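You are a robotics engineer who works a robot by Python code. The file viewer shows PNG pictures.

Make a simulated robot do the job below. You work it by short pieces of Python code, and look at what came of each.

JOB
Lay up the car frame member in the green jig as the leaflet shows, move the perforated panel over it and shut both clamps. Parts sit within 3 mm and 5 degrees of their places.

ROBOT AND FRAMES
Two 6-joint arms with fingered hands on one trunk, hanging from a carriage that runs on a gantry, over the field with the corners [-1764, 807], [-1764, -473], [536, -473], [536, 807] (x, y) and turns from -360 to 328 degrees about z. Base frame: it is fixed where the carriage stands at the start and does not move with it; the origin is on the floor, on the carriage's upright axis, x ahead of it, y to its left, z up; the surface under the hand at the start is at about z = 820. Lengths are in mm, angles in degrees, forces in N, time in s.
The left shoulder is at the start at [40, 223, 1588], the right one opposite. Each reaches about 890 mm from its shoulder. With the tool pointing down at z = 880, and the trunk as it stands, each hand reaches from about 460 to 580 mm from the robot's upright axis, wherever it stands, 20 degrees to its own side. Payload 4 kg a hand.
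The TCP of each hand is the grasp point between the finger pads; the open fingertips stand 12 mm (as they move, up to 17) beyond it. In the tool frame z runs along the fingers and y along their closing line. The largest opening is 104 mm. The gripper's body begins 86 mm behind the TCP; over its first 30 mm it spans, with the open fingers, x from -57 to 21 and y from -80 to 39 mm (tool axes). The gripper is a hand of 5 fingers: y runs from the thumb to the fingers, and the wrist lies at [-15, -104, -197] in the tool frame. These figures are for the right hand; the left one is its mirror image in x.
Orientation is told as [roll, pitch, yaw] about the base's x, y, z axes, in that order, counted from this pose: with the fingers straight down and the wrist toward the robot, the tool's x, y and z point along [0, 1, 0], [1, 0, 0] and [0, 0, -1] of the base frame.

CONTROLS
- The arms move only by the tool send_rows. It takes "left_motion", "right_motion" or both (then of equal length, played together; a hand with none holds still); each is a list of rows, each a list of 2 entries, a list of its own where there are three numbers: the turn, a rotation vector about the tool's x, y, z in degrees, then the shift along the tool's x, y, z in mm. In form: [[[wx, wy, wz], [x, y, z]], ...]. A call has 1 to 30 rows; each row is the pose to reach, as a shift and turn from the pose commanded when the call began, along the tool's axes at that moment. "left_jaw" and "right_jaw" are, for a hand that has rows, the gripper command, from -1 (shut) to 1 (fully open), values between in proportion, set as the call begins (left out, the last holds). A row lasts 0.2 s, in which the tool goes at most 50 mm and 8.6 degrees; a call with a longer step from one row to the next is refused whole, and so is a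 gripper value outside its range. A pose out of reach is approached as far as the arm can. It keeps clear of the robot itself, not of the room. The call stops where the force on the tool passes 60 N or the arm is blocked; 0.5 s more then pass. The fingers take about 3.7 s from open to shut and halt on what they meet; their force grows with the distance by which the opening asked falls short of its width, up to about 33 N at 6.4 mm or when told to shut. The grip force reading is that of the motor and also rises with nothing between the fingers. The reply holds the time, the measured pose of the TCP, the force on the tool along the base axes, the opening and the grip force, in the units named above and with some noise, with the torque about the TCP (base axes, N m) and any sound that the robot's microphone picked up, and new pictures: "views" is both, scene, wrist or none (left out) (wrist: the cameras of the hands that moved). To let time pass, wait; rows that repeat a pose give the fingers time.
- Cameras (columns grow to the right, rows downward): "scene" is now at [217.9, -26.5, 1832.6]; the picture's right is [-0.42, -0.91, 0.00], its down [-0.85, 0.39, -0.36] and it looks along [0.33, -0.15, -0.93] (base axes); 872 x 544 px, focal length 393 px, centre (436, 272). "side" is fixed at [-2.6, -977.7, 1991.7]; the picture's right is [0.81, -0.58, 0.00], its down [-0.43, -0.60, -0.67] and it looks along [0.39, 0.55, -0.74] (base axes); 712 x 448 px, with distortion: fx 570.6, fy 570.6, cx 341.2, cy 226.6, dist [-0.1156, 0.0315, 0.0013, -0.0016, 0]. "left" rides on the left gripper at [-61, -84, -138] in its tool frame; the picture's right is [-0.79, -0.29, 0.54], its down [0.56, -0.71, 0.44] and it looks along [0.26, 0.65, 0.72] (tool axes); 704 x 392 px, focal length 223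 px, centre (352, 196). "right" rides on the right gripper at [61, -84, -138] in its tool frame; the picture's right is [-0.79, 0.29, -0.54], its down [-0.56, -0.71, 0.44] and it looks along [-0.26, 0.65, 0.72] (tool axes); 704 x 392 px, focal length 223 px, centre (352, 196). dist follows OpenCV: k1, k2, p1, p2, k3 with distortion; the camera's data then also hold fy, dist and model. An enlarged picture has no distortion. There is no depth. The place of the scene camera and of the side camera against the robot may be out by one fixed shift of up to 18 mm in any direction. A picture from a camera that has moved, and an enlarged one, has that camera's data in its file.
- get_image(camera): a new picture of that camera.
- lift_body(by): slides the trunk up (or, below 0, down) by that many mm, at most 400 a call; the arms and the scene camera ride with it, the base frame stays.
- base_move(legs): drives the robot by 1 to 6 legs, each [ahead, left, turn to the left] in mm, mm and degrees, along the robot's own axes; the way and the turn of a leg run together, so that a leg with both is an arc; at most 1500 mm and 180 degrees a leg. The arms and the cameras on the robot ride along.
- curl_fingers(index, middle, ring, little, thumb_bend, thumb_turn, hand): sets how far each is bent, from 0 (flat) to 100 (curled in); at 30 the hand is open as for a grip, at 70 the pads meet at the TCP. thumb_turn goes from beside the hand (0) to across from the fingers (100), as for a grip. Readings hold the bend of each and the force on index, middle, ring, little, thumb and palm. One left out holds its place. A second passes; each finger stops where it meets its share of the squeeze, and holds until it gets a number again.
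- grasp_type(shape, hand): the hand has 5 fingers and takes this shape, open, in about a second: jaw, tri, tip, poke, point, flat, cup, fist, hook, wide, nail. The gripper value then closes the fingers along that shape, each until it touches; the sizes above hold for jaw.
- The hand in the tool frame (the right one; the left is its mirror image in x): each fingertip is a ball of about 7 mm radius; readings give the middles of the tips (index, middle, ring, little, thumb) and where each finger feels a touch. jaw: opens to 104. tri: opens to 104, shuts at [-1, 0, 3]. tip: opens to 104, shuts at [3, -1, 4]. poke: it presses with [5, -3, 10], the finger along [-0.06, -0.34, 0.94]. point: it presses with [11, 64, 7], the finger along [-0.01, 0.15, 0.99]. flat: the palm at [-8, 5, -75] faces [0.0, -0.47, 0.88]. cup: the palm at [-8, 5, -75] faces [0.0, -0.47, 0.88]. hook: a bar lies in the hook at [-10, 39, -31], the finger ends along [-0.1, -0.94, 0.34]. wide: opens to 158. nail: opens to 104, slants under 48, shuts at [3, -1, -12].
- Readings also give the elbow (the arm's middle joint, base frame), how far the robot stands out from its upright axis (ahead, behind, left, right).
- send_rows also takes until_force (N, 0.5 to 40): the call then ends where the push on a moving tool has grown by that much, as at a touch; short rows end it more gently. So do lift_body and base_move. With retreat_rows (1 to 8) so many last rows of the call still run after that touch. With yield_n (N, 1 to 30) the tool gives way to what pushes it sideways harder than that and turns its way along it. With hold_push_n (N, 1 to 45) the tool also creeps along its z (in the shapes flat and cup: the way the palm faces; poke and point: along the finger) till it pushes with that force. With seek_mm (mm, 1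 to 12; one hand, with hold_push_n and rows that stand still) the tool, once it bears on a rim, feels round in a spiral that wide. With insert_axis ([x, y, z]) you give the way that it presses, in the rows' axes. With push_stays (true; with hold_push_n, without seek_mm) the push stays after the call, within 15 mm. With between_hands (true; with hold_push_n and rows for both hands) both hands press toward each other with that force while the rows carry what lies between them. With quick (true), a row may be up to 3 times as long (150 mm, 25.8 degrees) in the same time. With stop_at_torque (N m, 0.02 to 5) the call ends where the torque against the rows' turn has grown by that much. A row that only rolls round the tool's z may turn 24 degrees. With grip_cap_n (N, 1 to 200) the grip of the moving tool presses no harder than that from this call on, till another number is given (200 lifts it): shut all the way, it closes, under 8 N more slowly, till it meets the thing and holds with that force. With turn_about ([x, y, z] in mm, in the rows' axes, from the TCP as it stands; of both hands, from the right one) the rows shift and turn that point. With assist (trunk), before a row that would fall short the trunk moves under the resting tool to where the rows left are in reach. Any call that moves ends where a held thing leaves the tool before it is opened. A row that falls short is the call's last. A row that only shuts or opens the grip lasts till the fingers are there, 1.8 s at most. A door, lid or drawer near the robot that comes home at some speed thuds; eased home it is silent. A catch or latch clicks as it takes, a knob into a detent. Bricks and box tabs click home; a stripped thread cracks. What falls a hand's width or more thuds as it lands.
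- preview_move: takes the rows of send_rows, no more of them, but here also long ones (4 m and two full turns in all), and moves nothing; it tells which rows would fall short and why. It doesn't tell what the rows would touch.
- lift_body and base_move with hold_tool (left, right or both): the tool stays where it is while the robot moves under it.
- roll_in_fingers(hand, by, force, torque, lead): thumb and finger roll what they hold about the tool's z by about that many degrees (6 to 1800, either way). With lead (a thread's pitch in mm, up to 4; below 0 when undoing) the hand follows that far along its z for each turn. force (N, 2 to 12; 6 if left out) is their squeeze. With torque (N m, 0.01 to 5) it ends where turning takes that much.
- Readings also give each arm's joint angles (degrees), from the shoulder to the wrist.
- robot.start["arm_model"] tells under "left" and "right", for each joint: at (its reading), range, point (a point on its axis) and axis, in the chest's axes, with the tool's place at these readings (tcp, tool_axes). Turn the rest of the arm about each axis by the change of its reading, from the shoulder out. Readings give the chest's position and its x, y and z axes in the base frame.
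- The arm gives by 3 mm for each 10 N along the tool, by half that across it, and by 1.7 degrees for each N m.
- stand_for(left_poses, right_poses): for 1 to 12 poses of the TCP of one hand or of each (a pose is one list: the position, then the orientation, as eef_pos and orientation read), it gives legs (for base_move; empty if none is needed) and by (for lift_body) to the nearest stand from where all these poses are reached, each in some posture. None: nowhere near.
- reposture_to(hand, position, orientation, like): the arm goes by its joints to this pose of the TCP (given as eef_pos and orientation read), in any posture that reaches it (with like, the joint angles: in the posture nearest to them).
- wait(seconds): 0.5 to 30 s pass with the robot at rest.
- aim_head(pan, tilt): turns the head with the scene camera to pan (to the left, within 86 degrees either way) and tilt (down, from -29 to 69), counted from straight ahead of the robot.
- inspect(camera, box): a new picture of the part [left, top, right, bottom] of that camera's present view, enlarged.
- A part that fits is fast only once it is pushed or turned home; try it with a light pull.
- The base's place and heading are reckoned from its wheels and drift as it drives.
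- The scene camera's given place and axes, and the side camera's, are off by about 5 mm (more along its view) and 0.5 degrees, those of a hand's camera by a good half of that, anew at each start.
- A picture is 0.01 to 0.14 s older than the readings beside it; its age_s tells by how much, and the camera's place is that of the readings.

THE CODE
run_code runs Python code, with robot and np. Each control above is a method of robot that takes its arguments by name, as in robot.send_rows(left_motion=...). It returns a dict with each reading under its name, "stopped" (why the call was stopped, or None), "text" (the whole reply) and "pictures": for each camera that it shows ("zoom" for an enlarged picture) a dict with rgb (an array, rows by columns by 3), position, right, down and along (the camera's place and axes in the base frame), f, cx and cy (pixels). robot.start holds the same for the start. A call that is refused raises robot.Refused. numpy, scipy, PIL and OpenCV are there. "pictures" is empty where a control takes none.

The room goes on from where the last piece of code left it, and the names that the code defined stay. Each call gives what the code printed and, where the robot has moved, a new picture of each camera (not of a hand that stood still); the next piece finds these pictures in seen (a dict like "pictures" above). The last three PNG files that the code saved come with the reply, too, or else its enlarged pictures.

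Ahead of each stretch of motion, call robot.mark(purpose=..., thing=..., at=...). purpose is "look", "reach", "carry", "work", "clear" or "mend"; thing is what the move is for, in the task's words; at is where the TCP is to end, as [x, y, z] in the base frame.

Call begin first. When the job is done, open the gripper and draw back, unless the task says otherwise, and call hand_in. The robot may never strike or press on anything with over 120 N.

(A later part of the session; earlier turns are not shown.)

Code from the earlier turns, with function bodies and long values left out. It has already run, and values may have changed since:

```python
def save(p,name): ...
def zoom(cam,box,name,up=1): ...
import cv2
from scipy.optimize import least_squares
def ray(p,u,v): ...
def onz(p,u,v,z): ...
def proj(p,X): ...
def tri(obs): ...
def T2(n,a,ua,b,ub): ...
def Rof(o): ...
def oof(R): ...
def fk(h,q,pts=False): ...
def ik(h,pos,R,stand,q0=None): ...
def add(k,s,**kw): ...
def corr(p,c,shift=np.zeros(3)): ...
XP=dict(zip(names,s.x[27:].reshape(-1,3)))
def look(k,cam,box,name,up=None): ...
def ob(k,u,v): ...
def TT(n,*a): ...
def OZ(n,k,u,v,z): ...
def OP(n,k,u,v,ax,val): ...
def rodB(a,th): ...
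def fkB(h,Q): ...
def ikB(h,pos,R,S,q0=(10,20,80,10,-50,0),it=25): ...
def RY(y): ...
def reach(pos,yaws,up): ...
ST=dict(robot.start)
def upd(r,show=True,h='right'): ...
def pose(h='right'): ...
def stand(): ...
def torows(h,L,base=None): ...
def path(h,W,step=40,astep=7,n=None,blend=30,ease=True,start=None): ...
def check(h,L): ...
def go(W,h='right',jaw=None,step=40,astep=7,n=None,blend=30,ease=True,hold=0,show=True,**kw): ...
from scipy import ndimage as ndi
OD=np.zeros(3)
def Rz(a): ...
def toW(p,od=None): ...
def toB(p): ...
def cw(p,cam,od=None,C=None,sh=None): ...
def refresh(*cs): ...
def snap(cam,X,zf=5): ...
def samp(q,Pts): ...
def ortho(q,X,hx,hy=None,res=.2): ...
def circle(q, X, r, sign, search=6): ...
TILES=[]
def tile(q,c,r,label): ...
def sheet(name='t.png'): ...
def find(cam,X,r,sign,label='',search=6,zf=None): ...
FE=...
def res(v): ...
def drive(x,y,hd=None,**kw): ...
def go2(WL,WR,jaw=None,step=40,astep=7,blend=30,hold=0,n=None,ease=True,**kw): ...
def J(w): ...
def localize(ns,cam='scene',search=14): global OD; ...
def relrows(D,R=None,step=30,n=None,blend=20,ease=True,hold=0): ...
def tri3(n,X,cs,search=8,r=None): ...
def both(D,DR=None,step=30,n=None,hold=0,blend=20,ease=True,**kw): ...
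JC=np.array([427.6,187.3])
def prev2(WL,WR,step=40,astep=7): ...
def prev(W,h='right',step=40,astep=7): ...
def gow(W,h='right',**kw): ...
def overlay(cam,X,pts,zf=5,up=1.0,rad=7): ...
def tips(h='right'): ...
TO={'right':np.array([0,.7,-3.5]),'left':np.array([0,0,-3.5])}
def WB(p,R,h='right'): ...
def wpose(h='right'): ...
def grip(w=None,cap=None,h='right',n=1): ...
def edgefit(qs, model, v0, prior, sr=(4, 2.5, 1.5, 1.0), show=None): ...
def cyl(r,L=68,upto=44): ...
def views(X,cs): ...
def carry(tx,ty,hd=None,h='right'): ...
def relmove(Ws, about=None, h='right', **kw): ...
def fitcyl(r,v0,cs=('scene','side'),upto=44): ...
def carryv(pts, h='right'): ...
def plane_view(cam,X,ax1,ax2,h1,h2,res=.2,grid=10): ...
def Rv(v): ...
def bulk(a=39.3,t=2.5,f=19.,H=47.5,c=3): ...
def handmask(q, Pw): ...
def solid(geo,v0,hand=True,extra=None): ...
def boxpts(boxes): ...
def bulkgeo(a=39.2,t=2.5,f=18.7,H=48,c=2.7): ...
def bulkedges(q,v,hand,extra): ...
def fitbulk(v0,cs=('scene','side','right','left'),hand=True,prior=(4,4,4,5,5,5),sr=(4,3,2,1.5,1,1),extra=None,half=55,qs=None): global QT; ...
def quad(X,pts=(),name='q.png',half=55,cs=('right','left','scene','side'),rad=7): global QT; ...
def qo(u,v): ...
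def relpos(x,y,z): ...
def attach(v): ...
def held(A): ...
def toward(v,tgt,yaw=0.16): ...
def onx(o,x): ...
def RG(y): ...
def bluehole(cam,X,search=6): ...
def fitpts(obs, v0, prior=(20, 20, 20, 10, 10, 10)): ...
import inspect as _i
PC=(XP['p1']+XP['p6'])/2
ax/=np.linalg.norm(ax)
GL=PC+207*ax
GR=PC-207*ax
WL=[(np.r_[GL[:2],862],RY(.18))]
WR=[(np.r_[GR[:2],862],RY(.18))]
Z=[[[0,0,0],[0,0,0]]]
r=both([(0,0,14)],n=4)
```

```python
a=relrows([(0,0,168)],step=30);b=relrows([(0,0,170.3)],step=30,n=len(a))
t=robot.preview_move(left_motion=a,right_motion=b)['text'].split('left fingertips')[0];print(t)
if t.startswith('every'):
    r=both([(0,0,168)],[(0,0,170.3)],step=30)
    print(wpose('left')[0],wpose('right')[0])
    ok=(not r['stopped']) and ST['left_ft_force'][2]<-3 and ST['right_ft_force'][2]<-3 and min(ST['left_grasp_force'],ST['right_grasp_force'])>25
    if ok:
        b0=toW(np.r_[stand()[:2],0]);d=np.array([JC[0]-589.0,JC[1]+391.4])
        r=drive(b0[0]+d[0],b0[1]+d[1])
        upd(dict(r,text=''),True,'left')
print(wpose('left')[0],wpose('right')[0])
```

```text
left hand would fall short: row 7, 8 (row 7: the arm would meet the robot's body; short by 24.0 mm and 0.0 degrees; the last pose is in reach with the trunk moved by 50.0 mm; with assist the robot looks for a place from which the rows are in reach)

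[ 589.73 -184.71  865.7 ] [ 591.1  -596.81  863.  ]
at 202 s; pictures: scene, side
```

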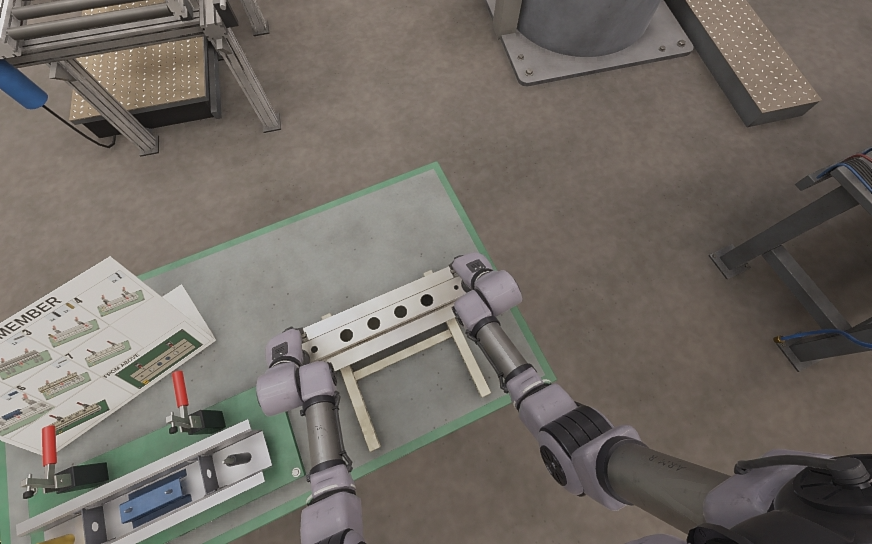

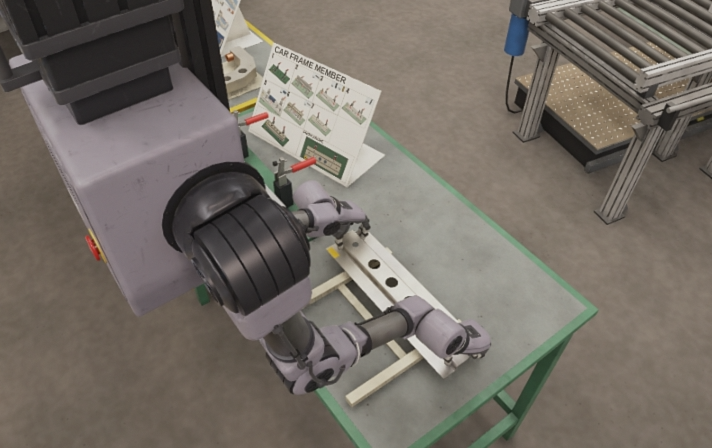

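```python
for dx in (10,16,24):
    a=relrows([(dx,8,168)],step=30);b=relrows([(dx,8,170.3)],step=30,n=len(a))
    t=robot.preview_move(left_motion=a,right_motion=b)['text'].split('left fingertips')[0];print(dx,t)
    if t.startswith('every'): break
dx+=6
if t.startswith('every'):
    r=both([(dx,8,168)],[(dx,8,170.3)],step=30)
    print(wpose('left')[0],wpose('right')[0])
    ok=(not r['stopped']) and ST['left_ft_force'][2]<-3 and ST['right_ft_force'][2]<-3 and min(ST['left_grasp_force'],ST['right_grasp_force'])>25 and min(wpose('left')[0][2],wpose('right')[0][2])>1028
    if ok:
        b0=toW(np.r_[stand()[:2],0]);d=np.array([JC[0]-589.0-dx,JC[1]+391.4-8])
        r=drive(b0[0]+d[0],b0[1]+d[1])
        upd(dict(r,text=''),True,'left')
print(wpose('left')[0],wpose('right')[0])
```

```text
10 every row is in reach

t 204.2 stopped None | pos [605.5, -177.8, 1035.6] ori [-0.3, 0.0, 0.1] F [-0.4, -1.6, -4.9] M [0.0, -0.01, -0.01] w 41.5 g 33.0 ff [15.9, 14.7, 0.0, 0.0, 31.0, 0.0] base [99.1, -386.5, -0.2] chest [99.7, -383.5, 1543.4]
    left_touch: [[-7.6, 25.1, 4.9], [10.7, 26.3, 3.3], -, -, [-0.6, -31.3, 2.3]]
    right_touch: [[8.4, 25.0, 5.5], [-10.1, 24.7, 5.4], -, -, [-0.7, -31.2, 4.2]]
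    left joints allow a turn about the tool's z of: [180.0, 0.0]
    right joints allow a turn about the tool's z of: [0.0, -180.0]
t 204.2 stopped None | pos [605.7, -590.2, 1037.5] ori [-0.3, -0.1, 0.2] F [-0.2, 2.0, -4.7] M [-0.03, -0.07, 0.02] w 40.1 g 32.7 ff [15.7, 16.8, 0.1, 0.0, 32.6, 0.1] base [99.1, -386.5, -0.2] chest [99.7, -383.5, 1543.4]
    
[ 606.63 -177.41 1032.1 ] [ 606.8  -589.11 1034.  ]
t 207.6 stopped None | pos [425.4, -23.5, 1036.8] ori [-0.2, 0.0, 0.7] F [-0.2, 2.9, -5.0] M [-0.01, -0.02, 0.08] w 40.1 g 33.0 ff [15.8, 16.3, 0.0, 0.0, 32.3, 0.0] base [-82.0, 185.5, 0.2] chest [-81.6, 183.0, 1542.9]
    left_touch: [[-8.5, 26.9, 4.6], [10.3, 26.2, 4.6], -, -, [0.0, -31.4, 3.5]]
    right_touch: [[8.1, 24.2, 4.3], [-10.3, 25.3, 3.8], -, -, [0.8, -31.8, 4.5]]
t 207.6 stopped None | pos [423.9, 389.8, 1034.5] ori [-0.3, 0.0, 0.2] F [0.0, -1.8, -5.1] M [-0.01, -0.01, -0.01] w 41.5 g 32.8 ff [15.9, 14.8, 0.1, 0.1, 30.8, 0.0] base [-82.0, 185.5, 0.2] chest [-81.6, 183.0, 1542.9]
    
[ 425.07  390.21 1031.  ] [ 426.54  -22.39 1033.3 ]
at 208 s; pictures: scene, right, left, side
```

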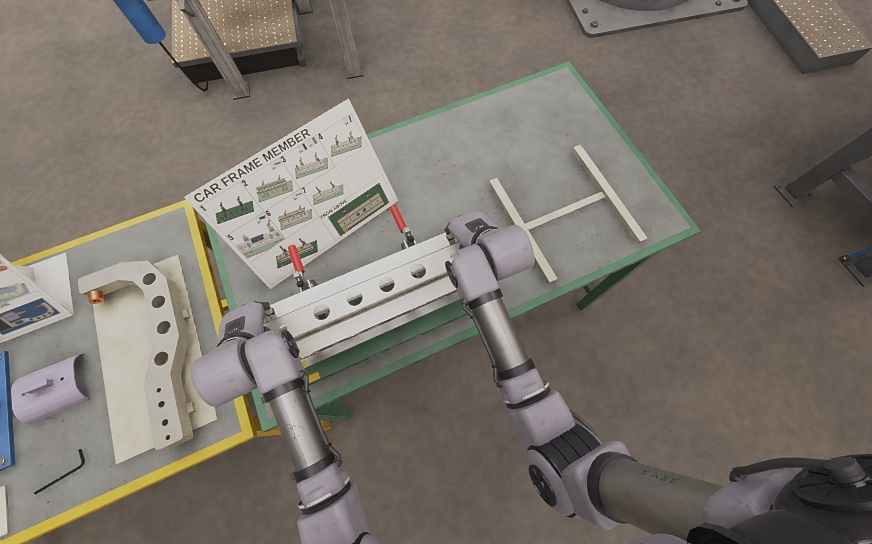

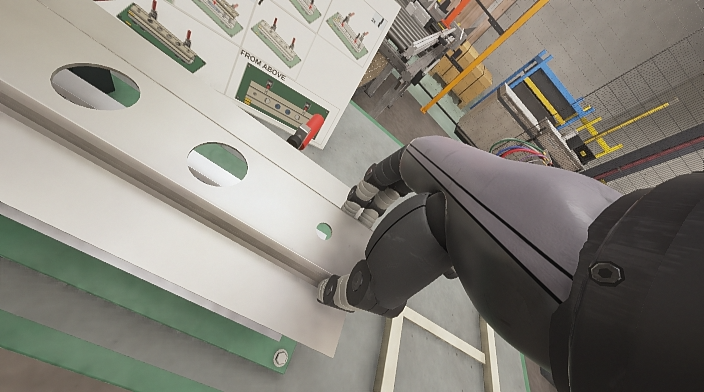

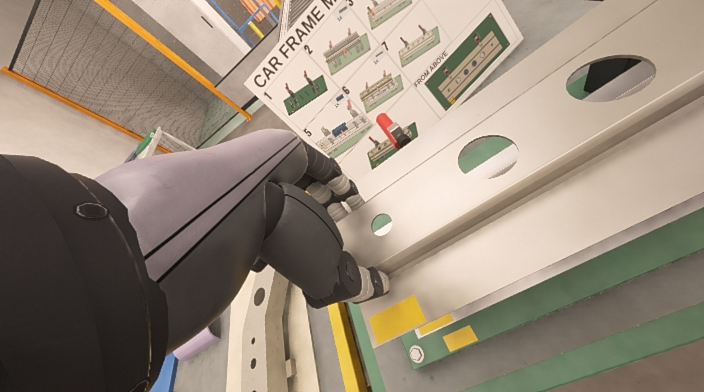

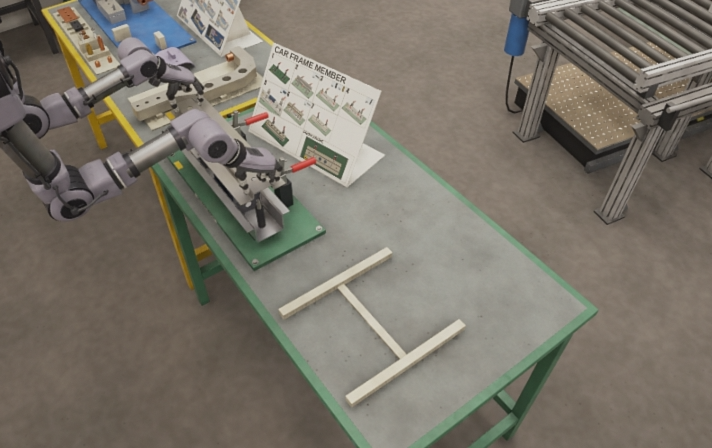

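```python
refresh();TILES.clear()
for n in 'boltFR boltNR boltNL boltFL'.split():
    for c in ('scene','left','right'):
        o=find(c,XP[n],*FE[n],label=n,search=8)
        if o: print(n,c,(o['c']-XP[n]).round(1),round(o['sc'],1),round(o['e'],2),round(o['r'],1))
save(snap('scene',[427,187,1000],2.6),'a.png')
save(snap('side',[427,187,1000],3),'b.png')
save(snap('scene',[500,-390,837],4),'c.png')
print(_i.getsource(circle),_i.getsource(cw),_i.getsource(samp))
```

```text
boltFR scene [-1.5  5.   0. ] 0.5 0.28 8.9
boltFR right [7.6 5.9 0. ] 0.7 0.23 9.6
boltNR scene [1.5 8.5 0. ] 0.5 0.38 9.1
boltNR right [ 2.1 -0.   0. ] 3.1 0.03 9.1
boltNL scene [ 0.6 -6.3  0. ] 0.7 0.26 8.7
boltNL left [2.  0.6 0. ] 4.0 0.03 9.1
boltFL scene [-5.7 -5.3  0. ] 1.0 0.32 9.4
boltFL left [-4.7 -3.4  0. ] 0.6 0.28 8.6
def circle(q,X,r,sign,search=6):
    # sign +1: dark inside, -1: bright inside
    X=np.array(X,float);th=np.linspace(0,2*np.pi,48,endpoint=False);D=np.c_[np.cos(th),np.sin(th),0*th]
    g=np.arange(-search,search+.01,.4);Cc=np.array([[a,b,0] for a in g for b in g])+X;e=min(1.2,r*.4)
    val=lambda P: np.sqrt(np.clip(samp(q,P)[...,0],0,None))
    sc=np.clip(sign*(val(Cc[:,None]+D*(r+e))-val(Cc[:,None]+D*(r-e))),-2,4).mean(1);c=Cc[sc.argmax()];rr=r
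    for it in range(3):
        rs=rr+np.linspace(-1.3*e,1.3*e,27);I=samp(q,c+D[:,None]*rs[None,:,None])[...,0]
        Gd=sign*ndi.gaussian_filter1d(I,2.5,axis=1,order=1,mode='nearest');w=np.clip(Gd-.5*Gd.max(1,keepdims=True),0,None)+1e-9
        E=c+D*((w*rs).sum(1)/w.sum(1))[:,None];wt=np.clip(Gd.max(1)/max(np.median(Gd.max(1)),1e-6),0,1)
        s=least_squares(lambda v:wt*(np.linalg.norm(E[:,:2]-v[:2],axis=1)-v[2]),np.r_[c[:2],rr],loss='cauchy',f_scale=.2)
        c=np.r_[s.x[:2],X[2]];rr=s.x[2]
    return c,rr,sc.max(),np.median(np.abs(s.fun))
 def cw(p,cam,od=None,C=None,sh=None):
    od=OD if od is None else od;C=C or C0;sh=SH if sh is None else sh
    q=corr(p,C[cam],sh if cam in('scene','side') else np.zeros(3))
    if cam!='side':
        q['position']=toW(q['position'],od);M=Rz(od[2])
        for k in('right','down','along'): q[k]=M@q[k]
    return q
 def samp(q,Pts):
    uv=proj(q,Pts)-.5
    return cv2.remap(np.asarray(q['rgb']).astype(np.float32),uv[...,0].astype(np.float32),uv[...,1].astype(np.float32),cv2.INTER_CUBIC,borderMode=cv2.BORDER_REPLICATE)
at 208 s; pictures: a.png, b.png, c.png
```

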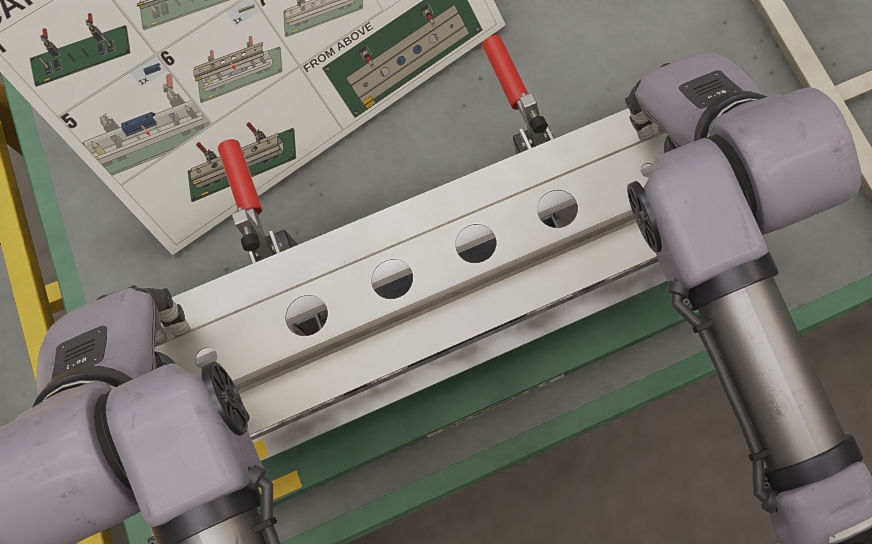

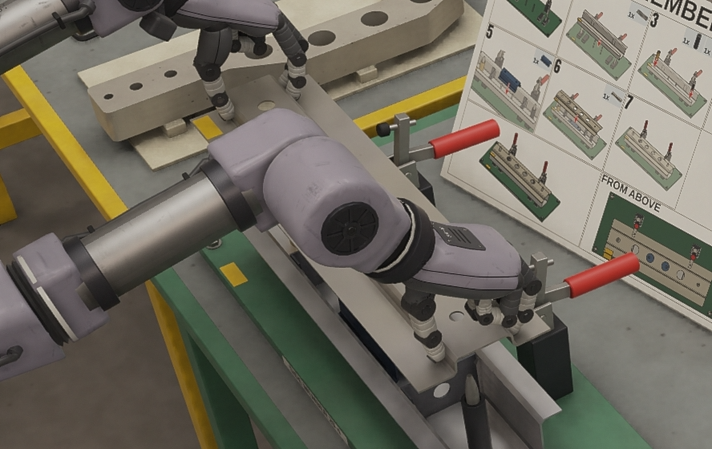

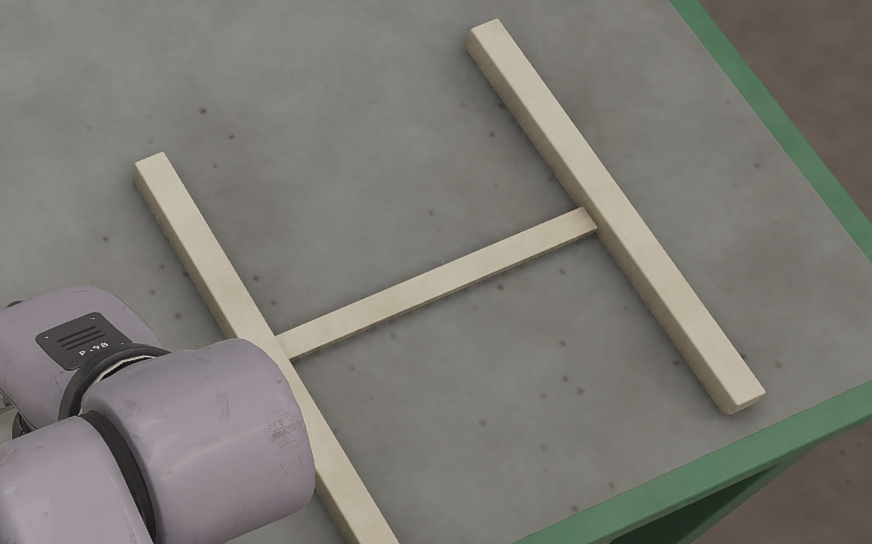

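```python
def ortho(cam,X,h=35,res=.35):
    q=views(X,[cam])[0];g=np.arange(-h,h,res);A,B=np.meshgrid(g,g,indexing='ij')
    return samp(q,np.array(X,float)+np.stack([A,B,0*A],-1)).mean(-1)
def planematch(X,h=35,res=.35,thr=None):
    I=[]
    for c in ('scene','side'):
        a=ortho(c,X,h,res)
        a=ndi.gaussian_filter(a,2)-ndi.gaussian_filter(a,8);I.append(a.astype(np.float32))
    m=int(6/res);R=cv2.matchTemplate(I[1],I[0][m:-m,m:-m],cv2.TM_CCOEFF_NORMED);i,j=np.unravel_index(R.argmax(),R.shape)
    return np.array([i-m,j-m])*res,R.max()
def loc2(Xs):
    global OD
    D=[]
    for X in Xs:
        try: d,s=planematch(X)
        except Exception as e: continue
        print(X,d.round(2),round(float(s),2))
        if s>.55: D.append(d)
    if D: OD=OD+np.r_[np.median(D,0),0]
    print('OD',OD)
LP=[[700,-320,819.3],[370,-430,819.3],[570,-400,819.3],[640,-200,819.3],[750,-150,819.3],[430,-430,819.3],[800,-300,819.3],[500,-650,819.3]]
loc2(LP)
def circ2(q,X,r,search=6):
    X=np.array(X,float);th=np.linspace(0,2*np.pi,64,endpoint=False);D=np.c_[np.cos(th),np.sin(th),0*th];c=X
    for s,st in((search,.4),(.6,.1)):
        g=np.arange(-s,s+.01,st);Cc=np.array([[a,b,0] for a in g for b in g])+c;e=.6
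        val=lambda P: np.sqrt(np.clip(samp(q,P),0,None))
        sc=np.clip(np.abs(val(Cc[:,None]+D*(r+e))-val(Cc[:,None]+D*(r-e))).mean(-1),0,1.2).mean(1);c=Cc[sc.argmax()]
    return c,sc.max()
PH={'p1':185,'p2':105,'p3':35,'p4':-35,'p5':-105,'p6':-185}
def fitpanel(A,B,cams={'scene':'p1 p2 p3 p4 p5 p6','side':'p1 p6'},search=6):
    obs=[];TILES.clear()
    for c,ns in cams.items():
        for n in ns.split():
            X=(A+B)/2+(A-B)*PH[n]/370;q=views(X,[c])[0];cc,sc=circ2(q,X,FE[n][0],search);tile(q,cc,FE[n][0],c[:2]+' '+n+' %.2f'%sc)
            if sc>.4: obs.append((q,proj(q,cc),PH[n],c,n))
    def f(x):
        return np.concatenate([(onz(q,*uv,X[2])-X)[:2] for q,uv,s,c,n in obs for X in [(x[:3]+x[3:])/2+(x[:3]-x[3:])*s/370]]+[[3*(np.linalg.norm(x[:3]-x[3:])-370)],.02*(x-np.r_[A,B])])
    s=least_squares(f,np.r_[A,B],loss='soft_l1',f_scale=.3)
    print('p1',s.x[:3],'p6',s.x[3:],{o[3][:2]+o[4]:e.round(1).tolist() for o,e in zip(obs,s.fun[:2*len(obs)].reshape(-1,2))});sheet();return s.x[:3],s.x[3:]
A,B=fitpanel(wpose('left')[0]+[-1.3,-21.5,3.5],wpose('right')[0]+[-1.5,21,4])
```

```text
[700, -320, 819.3] [-1.4  -3.15] 0.97
[370, -430, 819.3] [-1.75 -2.8 ] 0.97
[570, -400, 819.3] [-1.75 -2.8 ] 0.87
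[640, -200, 819.3] [-1.4  -3.15] 0.14
[750, -150, 819.3] [-1.4  -3.15] 0.98
[430, -430, 819.3] [-1.75 -2.8 ] 0.96
[800, -300, 819.3] [-1.4  -3.15] 0.82
[500, -650, 819.3] [-1.75 -2.8 ] 0.89
OD [-0.59 -2.39 -0.  ]
Traceback (most recent call last):
  File "code90", line 35, in fitpanel
    X=(A+B)/2+(A-B)*PH[n]/370;q=views(X,[c])[0];cc,sc=circ2(q,X,FE[n][0],search);tile(q,cc,FE[n][0],c[:2]+' '+n+' %.2f'%sc)
                                                                                 ~~~~^^^^^^^^^^^^^^^^^^^^^^^^^^^^^^^^^^^^^^
  File "code17", line 52, in tile
    h=max(r*1.8,8);im=np.clip(ortho(q,c,h,res=h/80),0,255).astype(np.uint8)[:160,:160].copy()
                              ~~~~~^^^^^^^^^^^^^^^^
  File "code90", line 2, in ortho
    q=views(X,[cam])[0];g=np.arange(-h,h,res);A,B=np.meshgrid(g,g,indexing='ij')
      ~~~~~^^^^^^^^^
  File "code30", line 40, in views
    p=snap(c,X,2.2 if np.linalg.norm(np.array(X)-FULL[c]['position'])<330 else 5.8)
                                                 ~~~~^^^
TypeError: unhashable type: 'dict'
at 208 s; pictures: 1069_zoom.png, 1070_zoom.png, 1071_zoom.png
```

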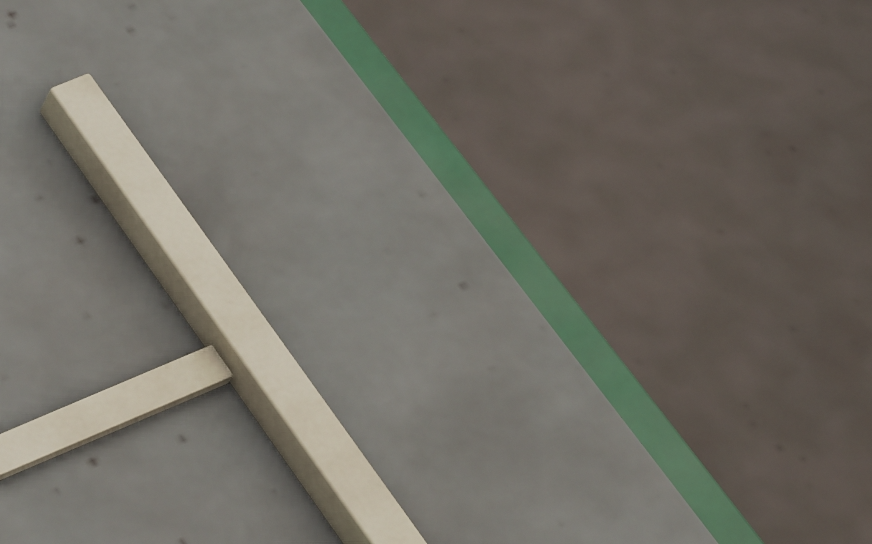

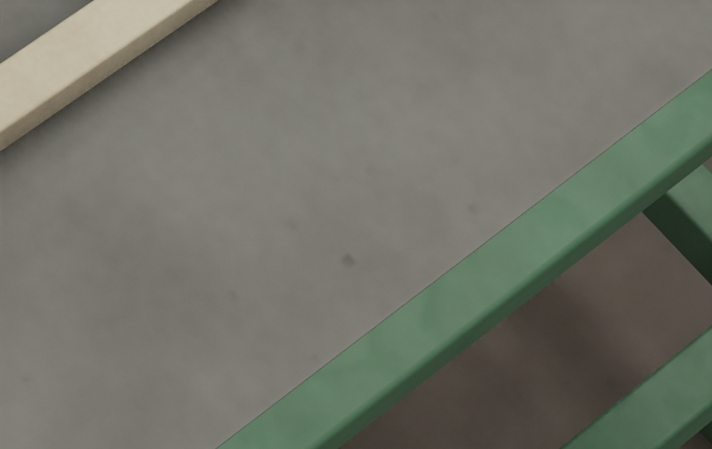

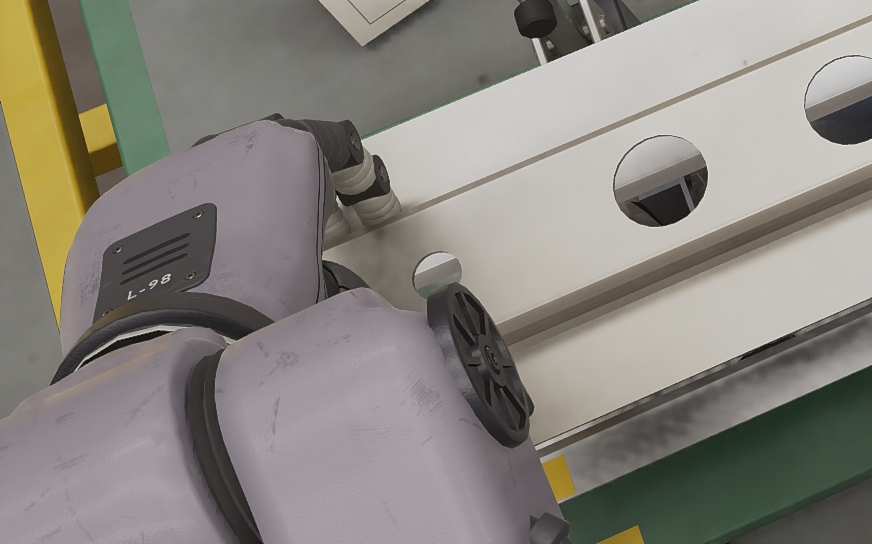

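```python
def ortho(q,X,h=35,res=.35):
    g=np.arange(-h,h,res);A,B=np.meshgrid(g,g,indexing='ij')
    return samp(q,np.array(X,float)+np.stack([-A,-B,0*A],-1))
def planematch(X,h=35,res=.35):
    I=[]
    for c in ('scene','side'):
        a=ortho(views(X,[c])[0],X,h,res).mean(-1)
        a=ndi.gaussian_filter(a,2)-ndi.gaussian_filter(a,8);I.append(a.astype(np.float32))
    m=int(6/res);R=cv2.matchTemplate(I[1],I[0][m:-m,m:-m],cv2.TM_CCOEFF_NORMED);i,j=np.unravel_index(R.argmax(),R.shape)
    sp=lambda a,b,c:.5*(a-c)/(a-2*b+c)
    return -np.array([i-m+sp(*R[i-1:i+2,j]),j-m+sp(*R[i,j-1:j+2])])*res,R.max()
def loc2(Xs,show=False):
    global OD
    D=[]
    for X in Xs:
        try: d,s=planematch(X)
        except Exception as e: continue
        if show: print(X,d.round(2),round(float(s),2))
        if s>.7: D.append((toB(X),np.array(X)+np.r_[d,0]))
    if len(D)>=3:
        s=least_squares(lambda od:np.concatenate([(toW(b,od)-w)[:2] for b,w in D]+[[od[2]*1.]]),OD,loss='soft_l1',f_scale=.2);OD=s.x;print('n',len(D),'max res',np.abs(s.fun).max().round(2))
    print('OD',OD.round(3).tolist())
loc2(LP+[[600,190,819.3],[620,130,819.3]],True)
A,B=fitpanel(wpose('left')[0]+[-1.3,-21.5,3.5],wpose('right')[0]+[-1.5,21,4])
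print(wpose('left')[0],wpose('right')[0])
```

```text
[700, -320, 819.3] [ 0.18 -0.27] 0.97
[370, -430, 819.3] [-0.03  0.15] 0.97
[570, -400, 819.3] [ 0.15 -0.05] 0.88
[640, -200, 819.3] [0.15 1.48] 0.27
[750, -150, 819.3] [ 0.33 -0.3 ] 0.98
[430, -430, 819.3] [0.05 0.06] 0.95
[800, -300, 819.3] [ 0.26 -0.27] 0.8
[500, -650, 819.3] [ 0.03 -0.2 ] 0.9
[620, 130, 819.3] [ 0.42 -2.37] 0.13
n 7 max res 0.15
OD [0.026, -2.381, -0.053]
p1 [ 421.92  366.01 1036.52] p6 [ 423.34   -3.92 1039.05] {'scp1': [-0.3, -0.9], 'scp2': [0.6, -0.6], 'scp3': [0.5, -0.3], 'scp4': [0.2, 0.0], 'scp5': [0.1, 0.4], 'scp6': [-0.1, 0.7], 'sip1': [-0.5, 0.1], 'sip6': [-1.7, 0.1]}
[ 424.11  387.42 1031.  ] [ 425.23  -25.18 1033.3 ]
at 208 s; pictures: t.png
```

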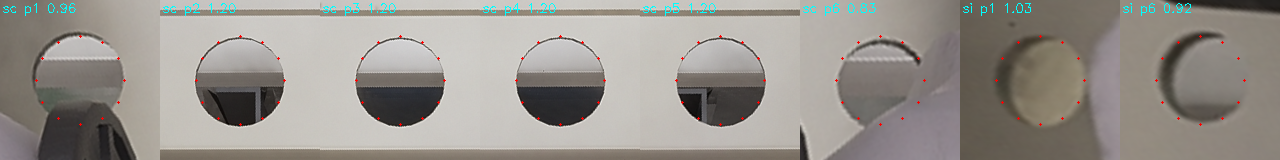

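```python
def circ2(q,X,r,search=6):
    X=np.array(X,float);th=np.linspace(0,2*np.pi,64,endpoint=False);D=np.c_[np.cos(th),np.sin(th),0*th];c=X
    for s,st,e in((search,.4,.7),(.7,.07,.35)):
        g=np.arange(-s,s+.01,st);Cc=np.array([[a,b,0] for a in g for b in g])+c
        val=lambda P: np.sqrt(np.clip(samp(q,P),0,None))
        ref=val(Cc[:,None]+D*(r+3.5));df=lambda d: np.tanh(np.abs(val(Cc[:,None]+D*(r+d))-ref).mean(-1)/2)
        sc=(df(-e)-df(e)-.5*df(e+.8)).mean(1);c=Cc[sc.argmax()]
    return c,sc.max()+.4
A,B=fitpanel(A-[0,0,2],B-[0,0,2],search=4)
```

```text
p1 [ 422.24  366.1  1036.54] p6 [ 422.88   -3.85 1038.66] {'scp1': [0.1, -0.5], 'scp2': [0.0, -0.5], 'scp3': [0.2, -0.2], 'scp4': [0.1, -0.0], 'scp5': [0.0, 0.3], 'scp6': [0.1, 0.5], 'sip1': [-0.7, 0.1], 'sip6': [-0.7, 0.1]}
at 208 s; pictures: t.png
```

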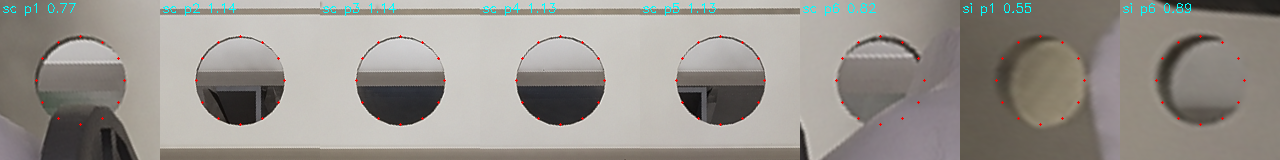

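```python
dL=np.r_[XP['pinL'][:2],969.]-A;dR=np.r_[XP['pinR'][:2],969.]-B;print(dL,dR)
r=both([dL],[dR],step=22)
refresh();loc2(LP)
A,B=fitpanel(A+dL,B+dR,search=4)
print(A-XP['pinL'],B-XP['pinR'],wpose('left')[0],wpose('right')[0])
```

```text
[  4.84   6.18 -67.54] [  5.25   6.13 -69.66]
t 209.1 stopped None | pos [428.6, 395.5, 967.6] ori [-0.2, 0.0, 0.2] F [-0.6, 0.0, -4.6] M [-0.03, 0.06, -0.02] w 41.2 g 33.3 ff [15.9, 14.7, 0.1, 0.1, 30.9, 0.1] base [-82.1, 185.9, 0.2] chest [-81.7, 183.4, 1542.9]
    left_touch: [[-7.5, 26.4, 5.1], [10.5, 26.0, 4.4], -, -, [0.6, -30.3, 2.7]]
    right_touch: [[8.2, 25.6, 5.2], [-9.7, 24.3, 4.4], -, -, [0.5, -31.5, 5.1]]
    left joints allow a turn about the tool's z of: [120.0, -10.0]
    right joints allow a turn about the tool's z of: [0.0, -120.0]
t 209.1 stopped None | pos [429.3, -17.6, 968.0] ori [-0.2, 0.0, 0.8] F [0.0, 0.9, -5.7] M [0.03, -0.04, 0.06] w 40.1 g 32.9 ff [16.0, 16.0, 0.0, 0.0, 32.1, 0.0] base [-82.1, 185.9, 0.2] chest [-81.7, 183.4, 1542.9]
    
n 7 max res 0.17
OD [-0.105, -2.196, -0.045]
p1 [426.18 372.32 969.6 ] p6 [427.21   2.36 968.24] {'scp1': [0.2, -0.6], 'scp2': [-0.0, -0.2], 'scp3': [-0.0, -0.2], 'scp4': [0.0, 0.0], 'scp5': [0.1, 0.2], 'scp6': [0.2, 0.3], 'sip1': [-0.2, 0.1], 'sip6': [-0.5, 0.1]}
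[-0.89  0.04 10.47] [-0.92  0.09  8.98] [428.66 393.3  964.1 ] [429.03 -19.1  964.5 ]
at 209 s; pictures: scene, right, left, side, t.png
```

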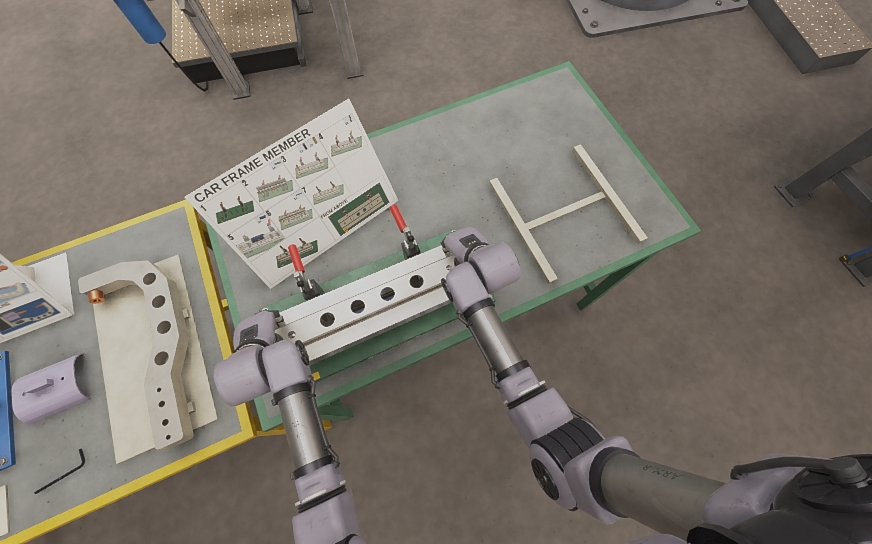

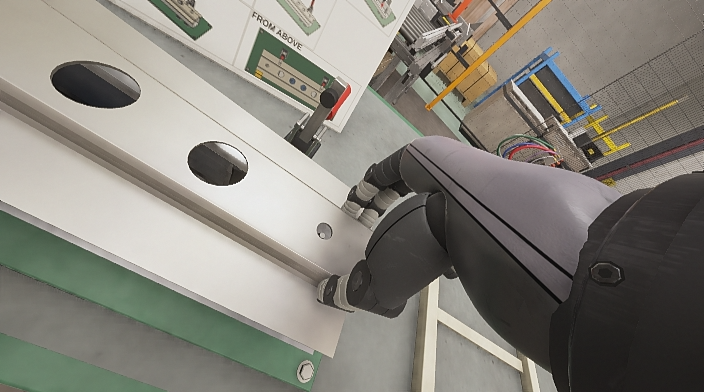

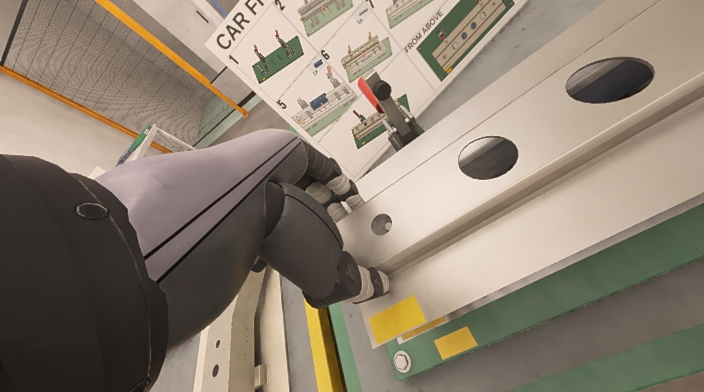

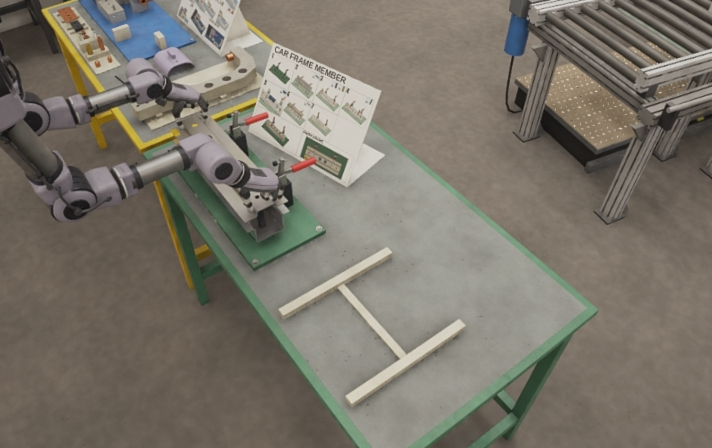

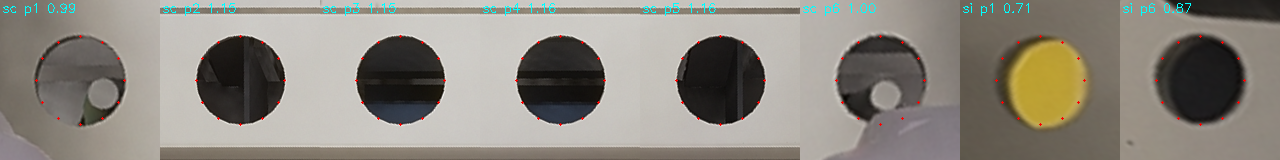

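```python
r=both([(.8,0,-11),(.8,0,-41)],[(.8,0,-9.8),(.8,0,-39.8)],n=9,blend=3,until_force=9)
refresh()
print(wpose('left')[0],wpose('right')[0])
A,B=fitpanel(np.r_[XP['pinL'][:2],wpose('left')[0][2]+5],np.r_[XP['pinR'][:2],wpose('right')[0][2]+4.5],search=3)
save(snap('side',[427,-10,920],5.5),'a.png')
```

```text
t 211.7 stopped stopped in row 9 (left hand): the force on the tool changed by as much as was asked; the commanded pose now lies on the row's line, as far along as the tool got | pos [429.2, 394.7, 931.3] ori [-0.3, 0.0, 0.2] F [0.0, -2.3, -3.3] M [-0.01, 0.03, -0.06] w 40.5 g 33.1 ff [16.3, 14.5, 0.1, 0.1, 31.2, 0.0] base [-82.1, 185.9, 0.2] chest [-81.8, 183.2, 1542.8]
    left_touch: [[-7.9, 25.7, 5.0], [9.1, 25.8, 3.9], -, -, [0.7, -31.4, 2.6]]
    right_touch: [[7.7, 23.9, 4.0], [-9.7, 24.1, 3.8], -, -, [0.7, -32.7, 3.3]]
    left joints allow a turn about the tool's z of: [100.0, -20.0]
    right joints allow a turn about the tool's z of: [10.0, -100.0]
    stopped in row 9 (left hand): the force on the tool changed by as much as was asked; the commanded pose now lies on the row's line, as far along as the tool got
t 211.7 stopped stopped in row 9 (left hand): the force on the tool changed by as much as was asked; the commanded pose now lies on the row's line, as far along as the tool got | pos [431.1, -18.0, 931.8] ori [-0.2, 0.1, 0.6] F [-2.5, 0.0, -4.4] M [-0.01, 0.06, -0.01] w 40.1 g 32.8 ff [15.8, 15.3, 0.1, 0.0, 33.0, 0.0] base [-82.1, 185.9, 0.2] chest [-81.8, 183.2, 1542.8]
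    
[429.26 392.5  927.8 ] [430.83 -19.5  928.3 ]
p1 [427.29 370.8  933.28] p6 [428.15   0.83 933.73] {'scp1': [-0.1, -0.5], 'scp2': [0.4, -0.0], 'scp3': [0.0, -0.0], 'scp4': [-0.0, 0.1], 'scp5': [0.1, -0.2], 'scp6': [0.2, 0.5], 'sip1': [-0.2, 0.1], 'sip6': [-0.7, 0.1]}
at 212 s; pictures: scene, right, left, side, t.png, a.png
```

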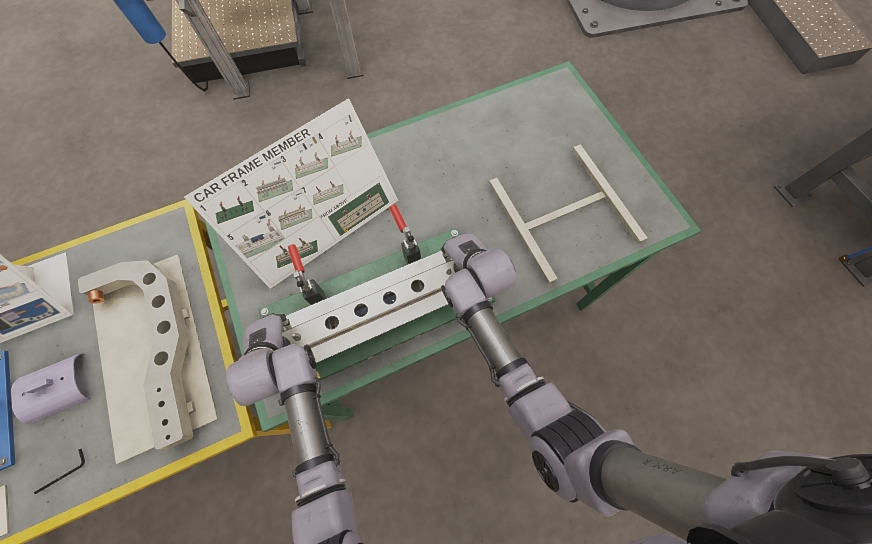

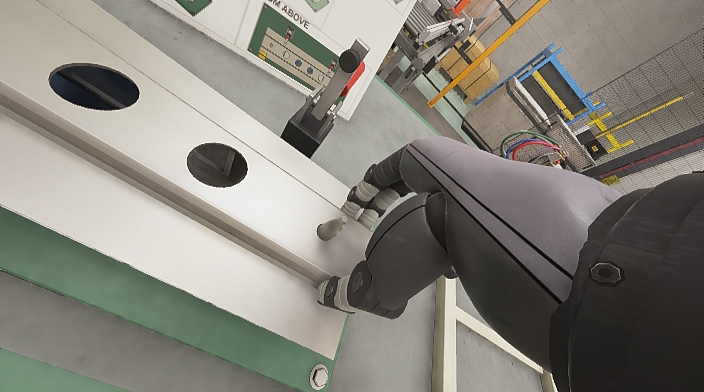

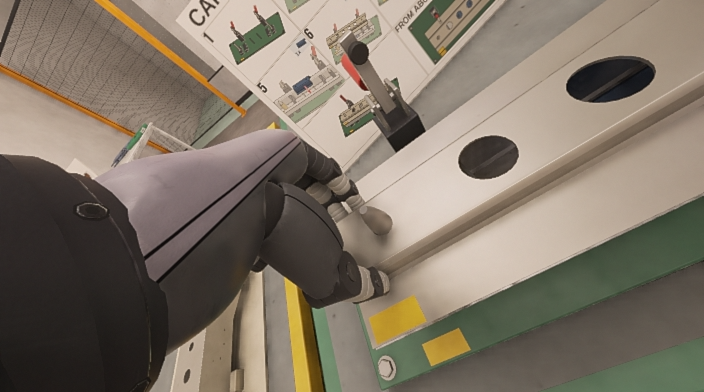

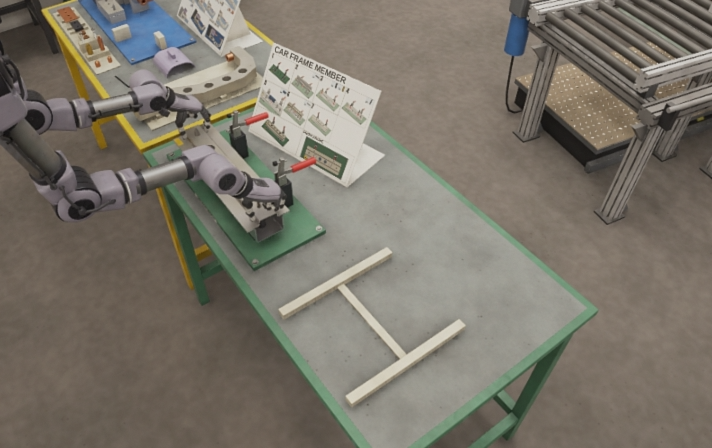

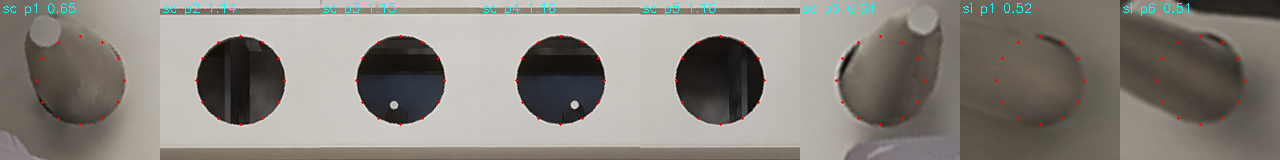

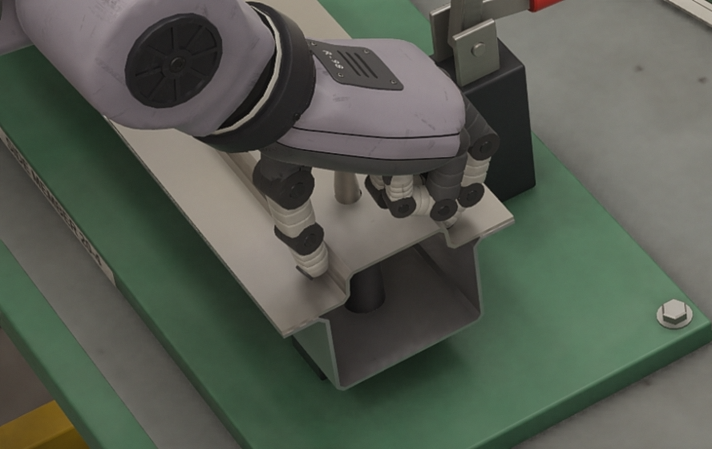

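```python
r=both([(0,-.3,-2.8)],[(-.3,0,-3.0)],n=2,hold=1)
refresh();loc2(LP)
print(wpose('left')[0],wpose('right')[0])
A,B=fitpanel(np.r_[XP['pinL'][:2],931.6],np.r_[XP['pinR'][:2],931.6],search=2)
save(snap('side',[427,-10,920],5.8),'a.png')
save(snap('left',[365,380,915],2.5),'b.png')
```

```text
t 212.3 stopped None | pos [429.5, 394.7, 930.9] ori [-0.3, 0.0, 0.2] F [-3.7, -3.3, 3.3] M [-0.02, 0.07, -0.04] w 40.5 g 33.5 ff [15.8, 14.1, 0.0, 0.0, 33.5, 0.0] base [-82.2, 185.9, 0.2] chest [-81.8, 183.1, 1543.1]
    left_touch: [[-8.0, 25.0, 5.0], [10.0, 25.0, 3.7], -, -, [0.2, -30.6, 2.7]]
    right_touch: [[7.7, 23.5, 3.7], [-9.6, 24.6, 4.8], -, -, [0.4, -33.7, 3.0]]
    left joints allow a turn about the tool's z of: [100.0, -20.0]
    right joints allow a turn about the tool's z of: [10.0, -100.0]
t 212.3 stopped None | pos [431.1, -18.0, 931.5] ori [-0.3, 0.1, 0.6] F [-1.6, -0.8, 2.8] M [0.01, 0.08, -0.06] w 40.1 g 33.0 ff [16.0, 15.9, 0.0, 0.1, 33.8, 0.1] base [-82.2, 185.9, 0.2] chest [-81.8, 183.1, 1543.1]
    
n 7 max res 0.17
OD [-0.147, -2.22, -0.054]
[429.55 392.48 927.4 ] [430.76 -19.53 928.  ]
p1 [427.5  370.68 933.21] p6 [428.21   0.73 933.92] {'scp1': [-0.2, -0.4], 'scp2': [0.4, -0.2], 'scp3': [0.3, -0.2], 'scp4': [0.0, -0.1], 'scp5': [0.2, 0.3], 'scp6': [-0.0, 0.6], 'sip1': [-0.3, 0.1], 'sip6': [-0.7, 0.1]}
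at 212 s; pictures: scene, side, t.png, a.png, b.png
```

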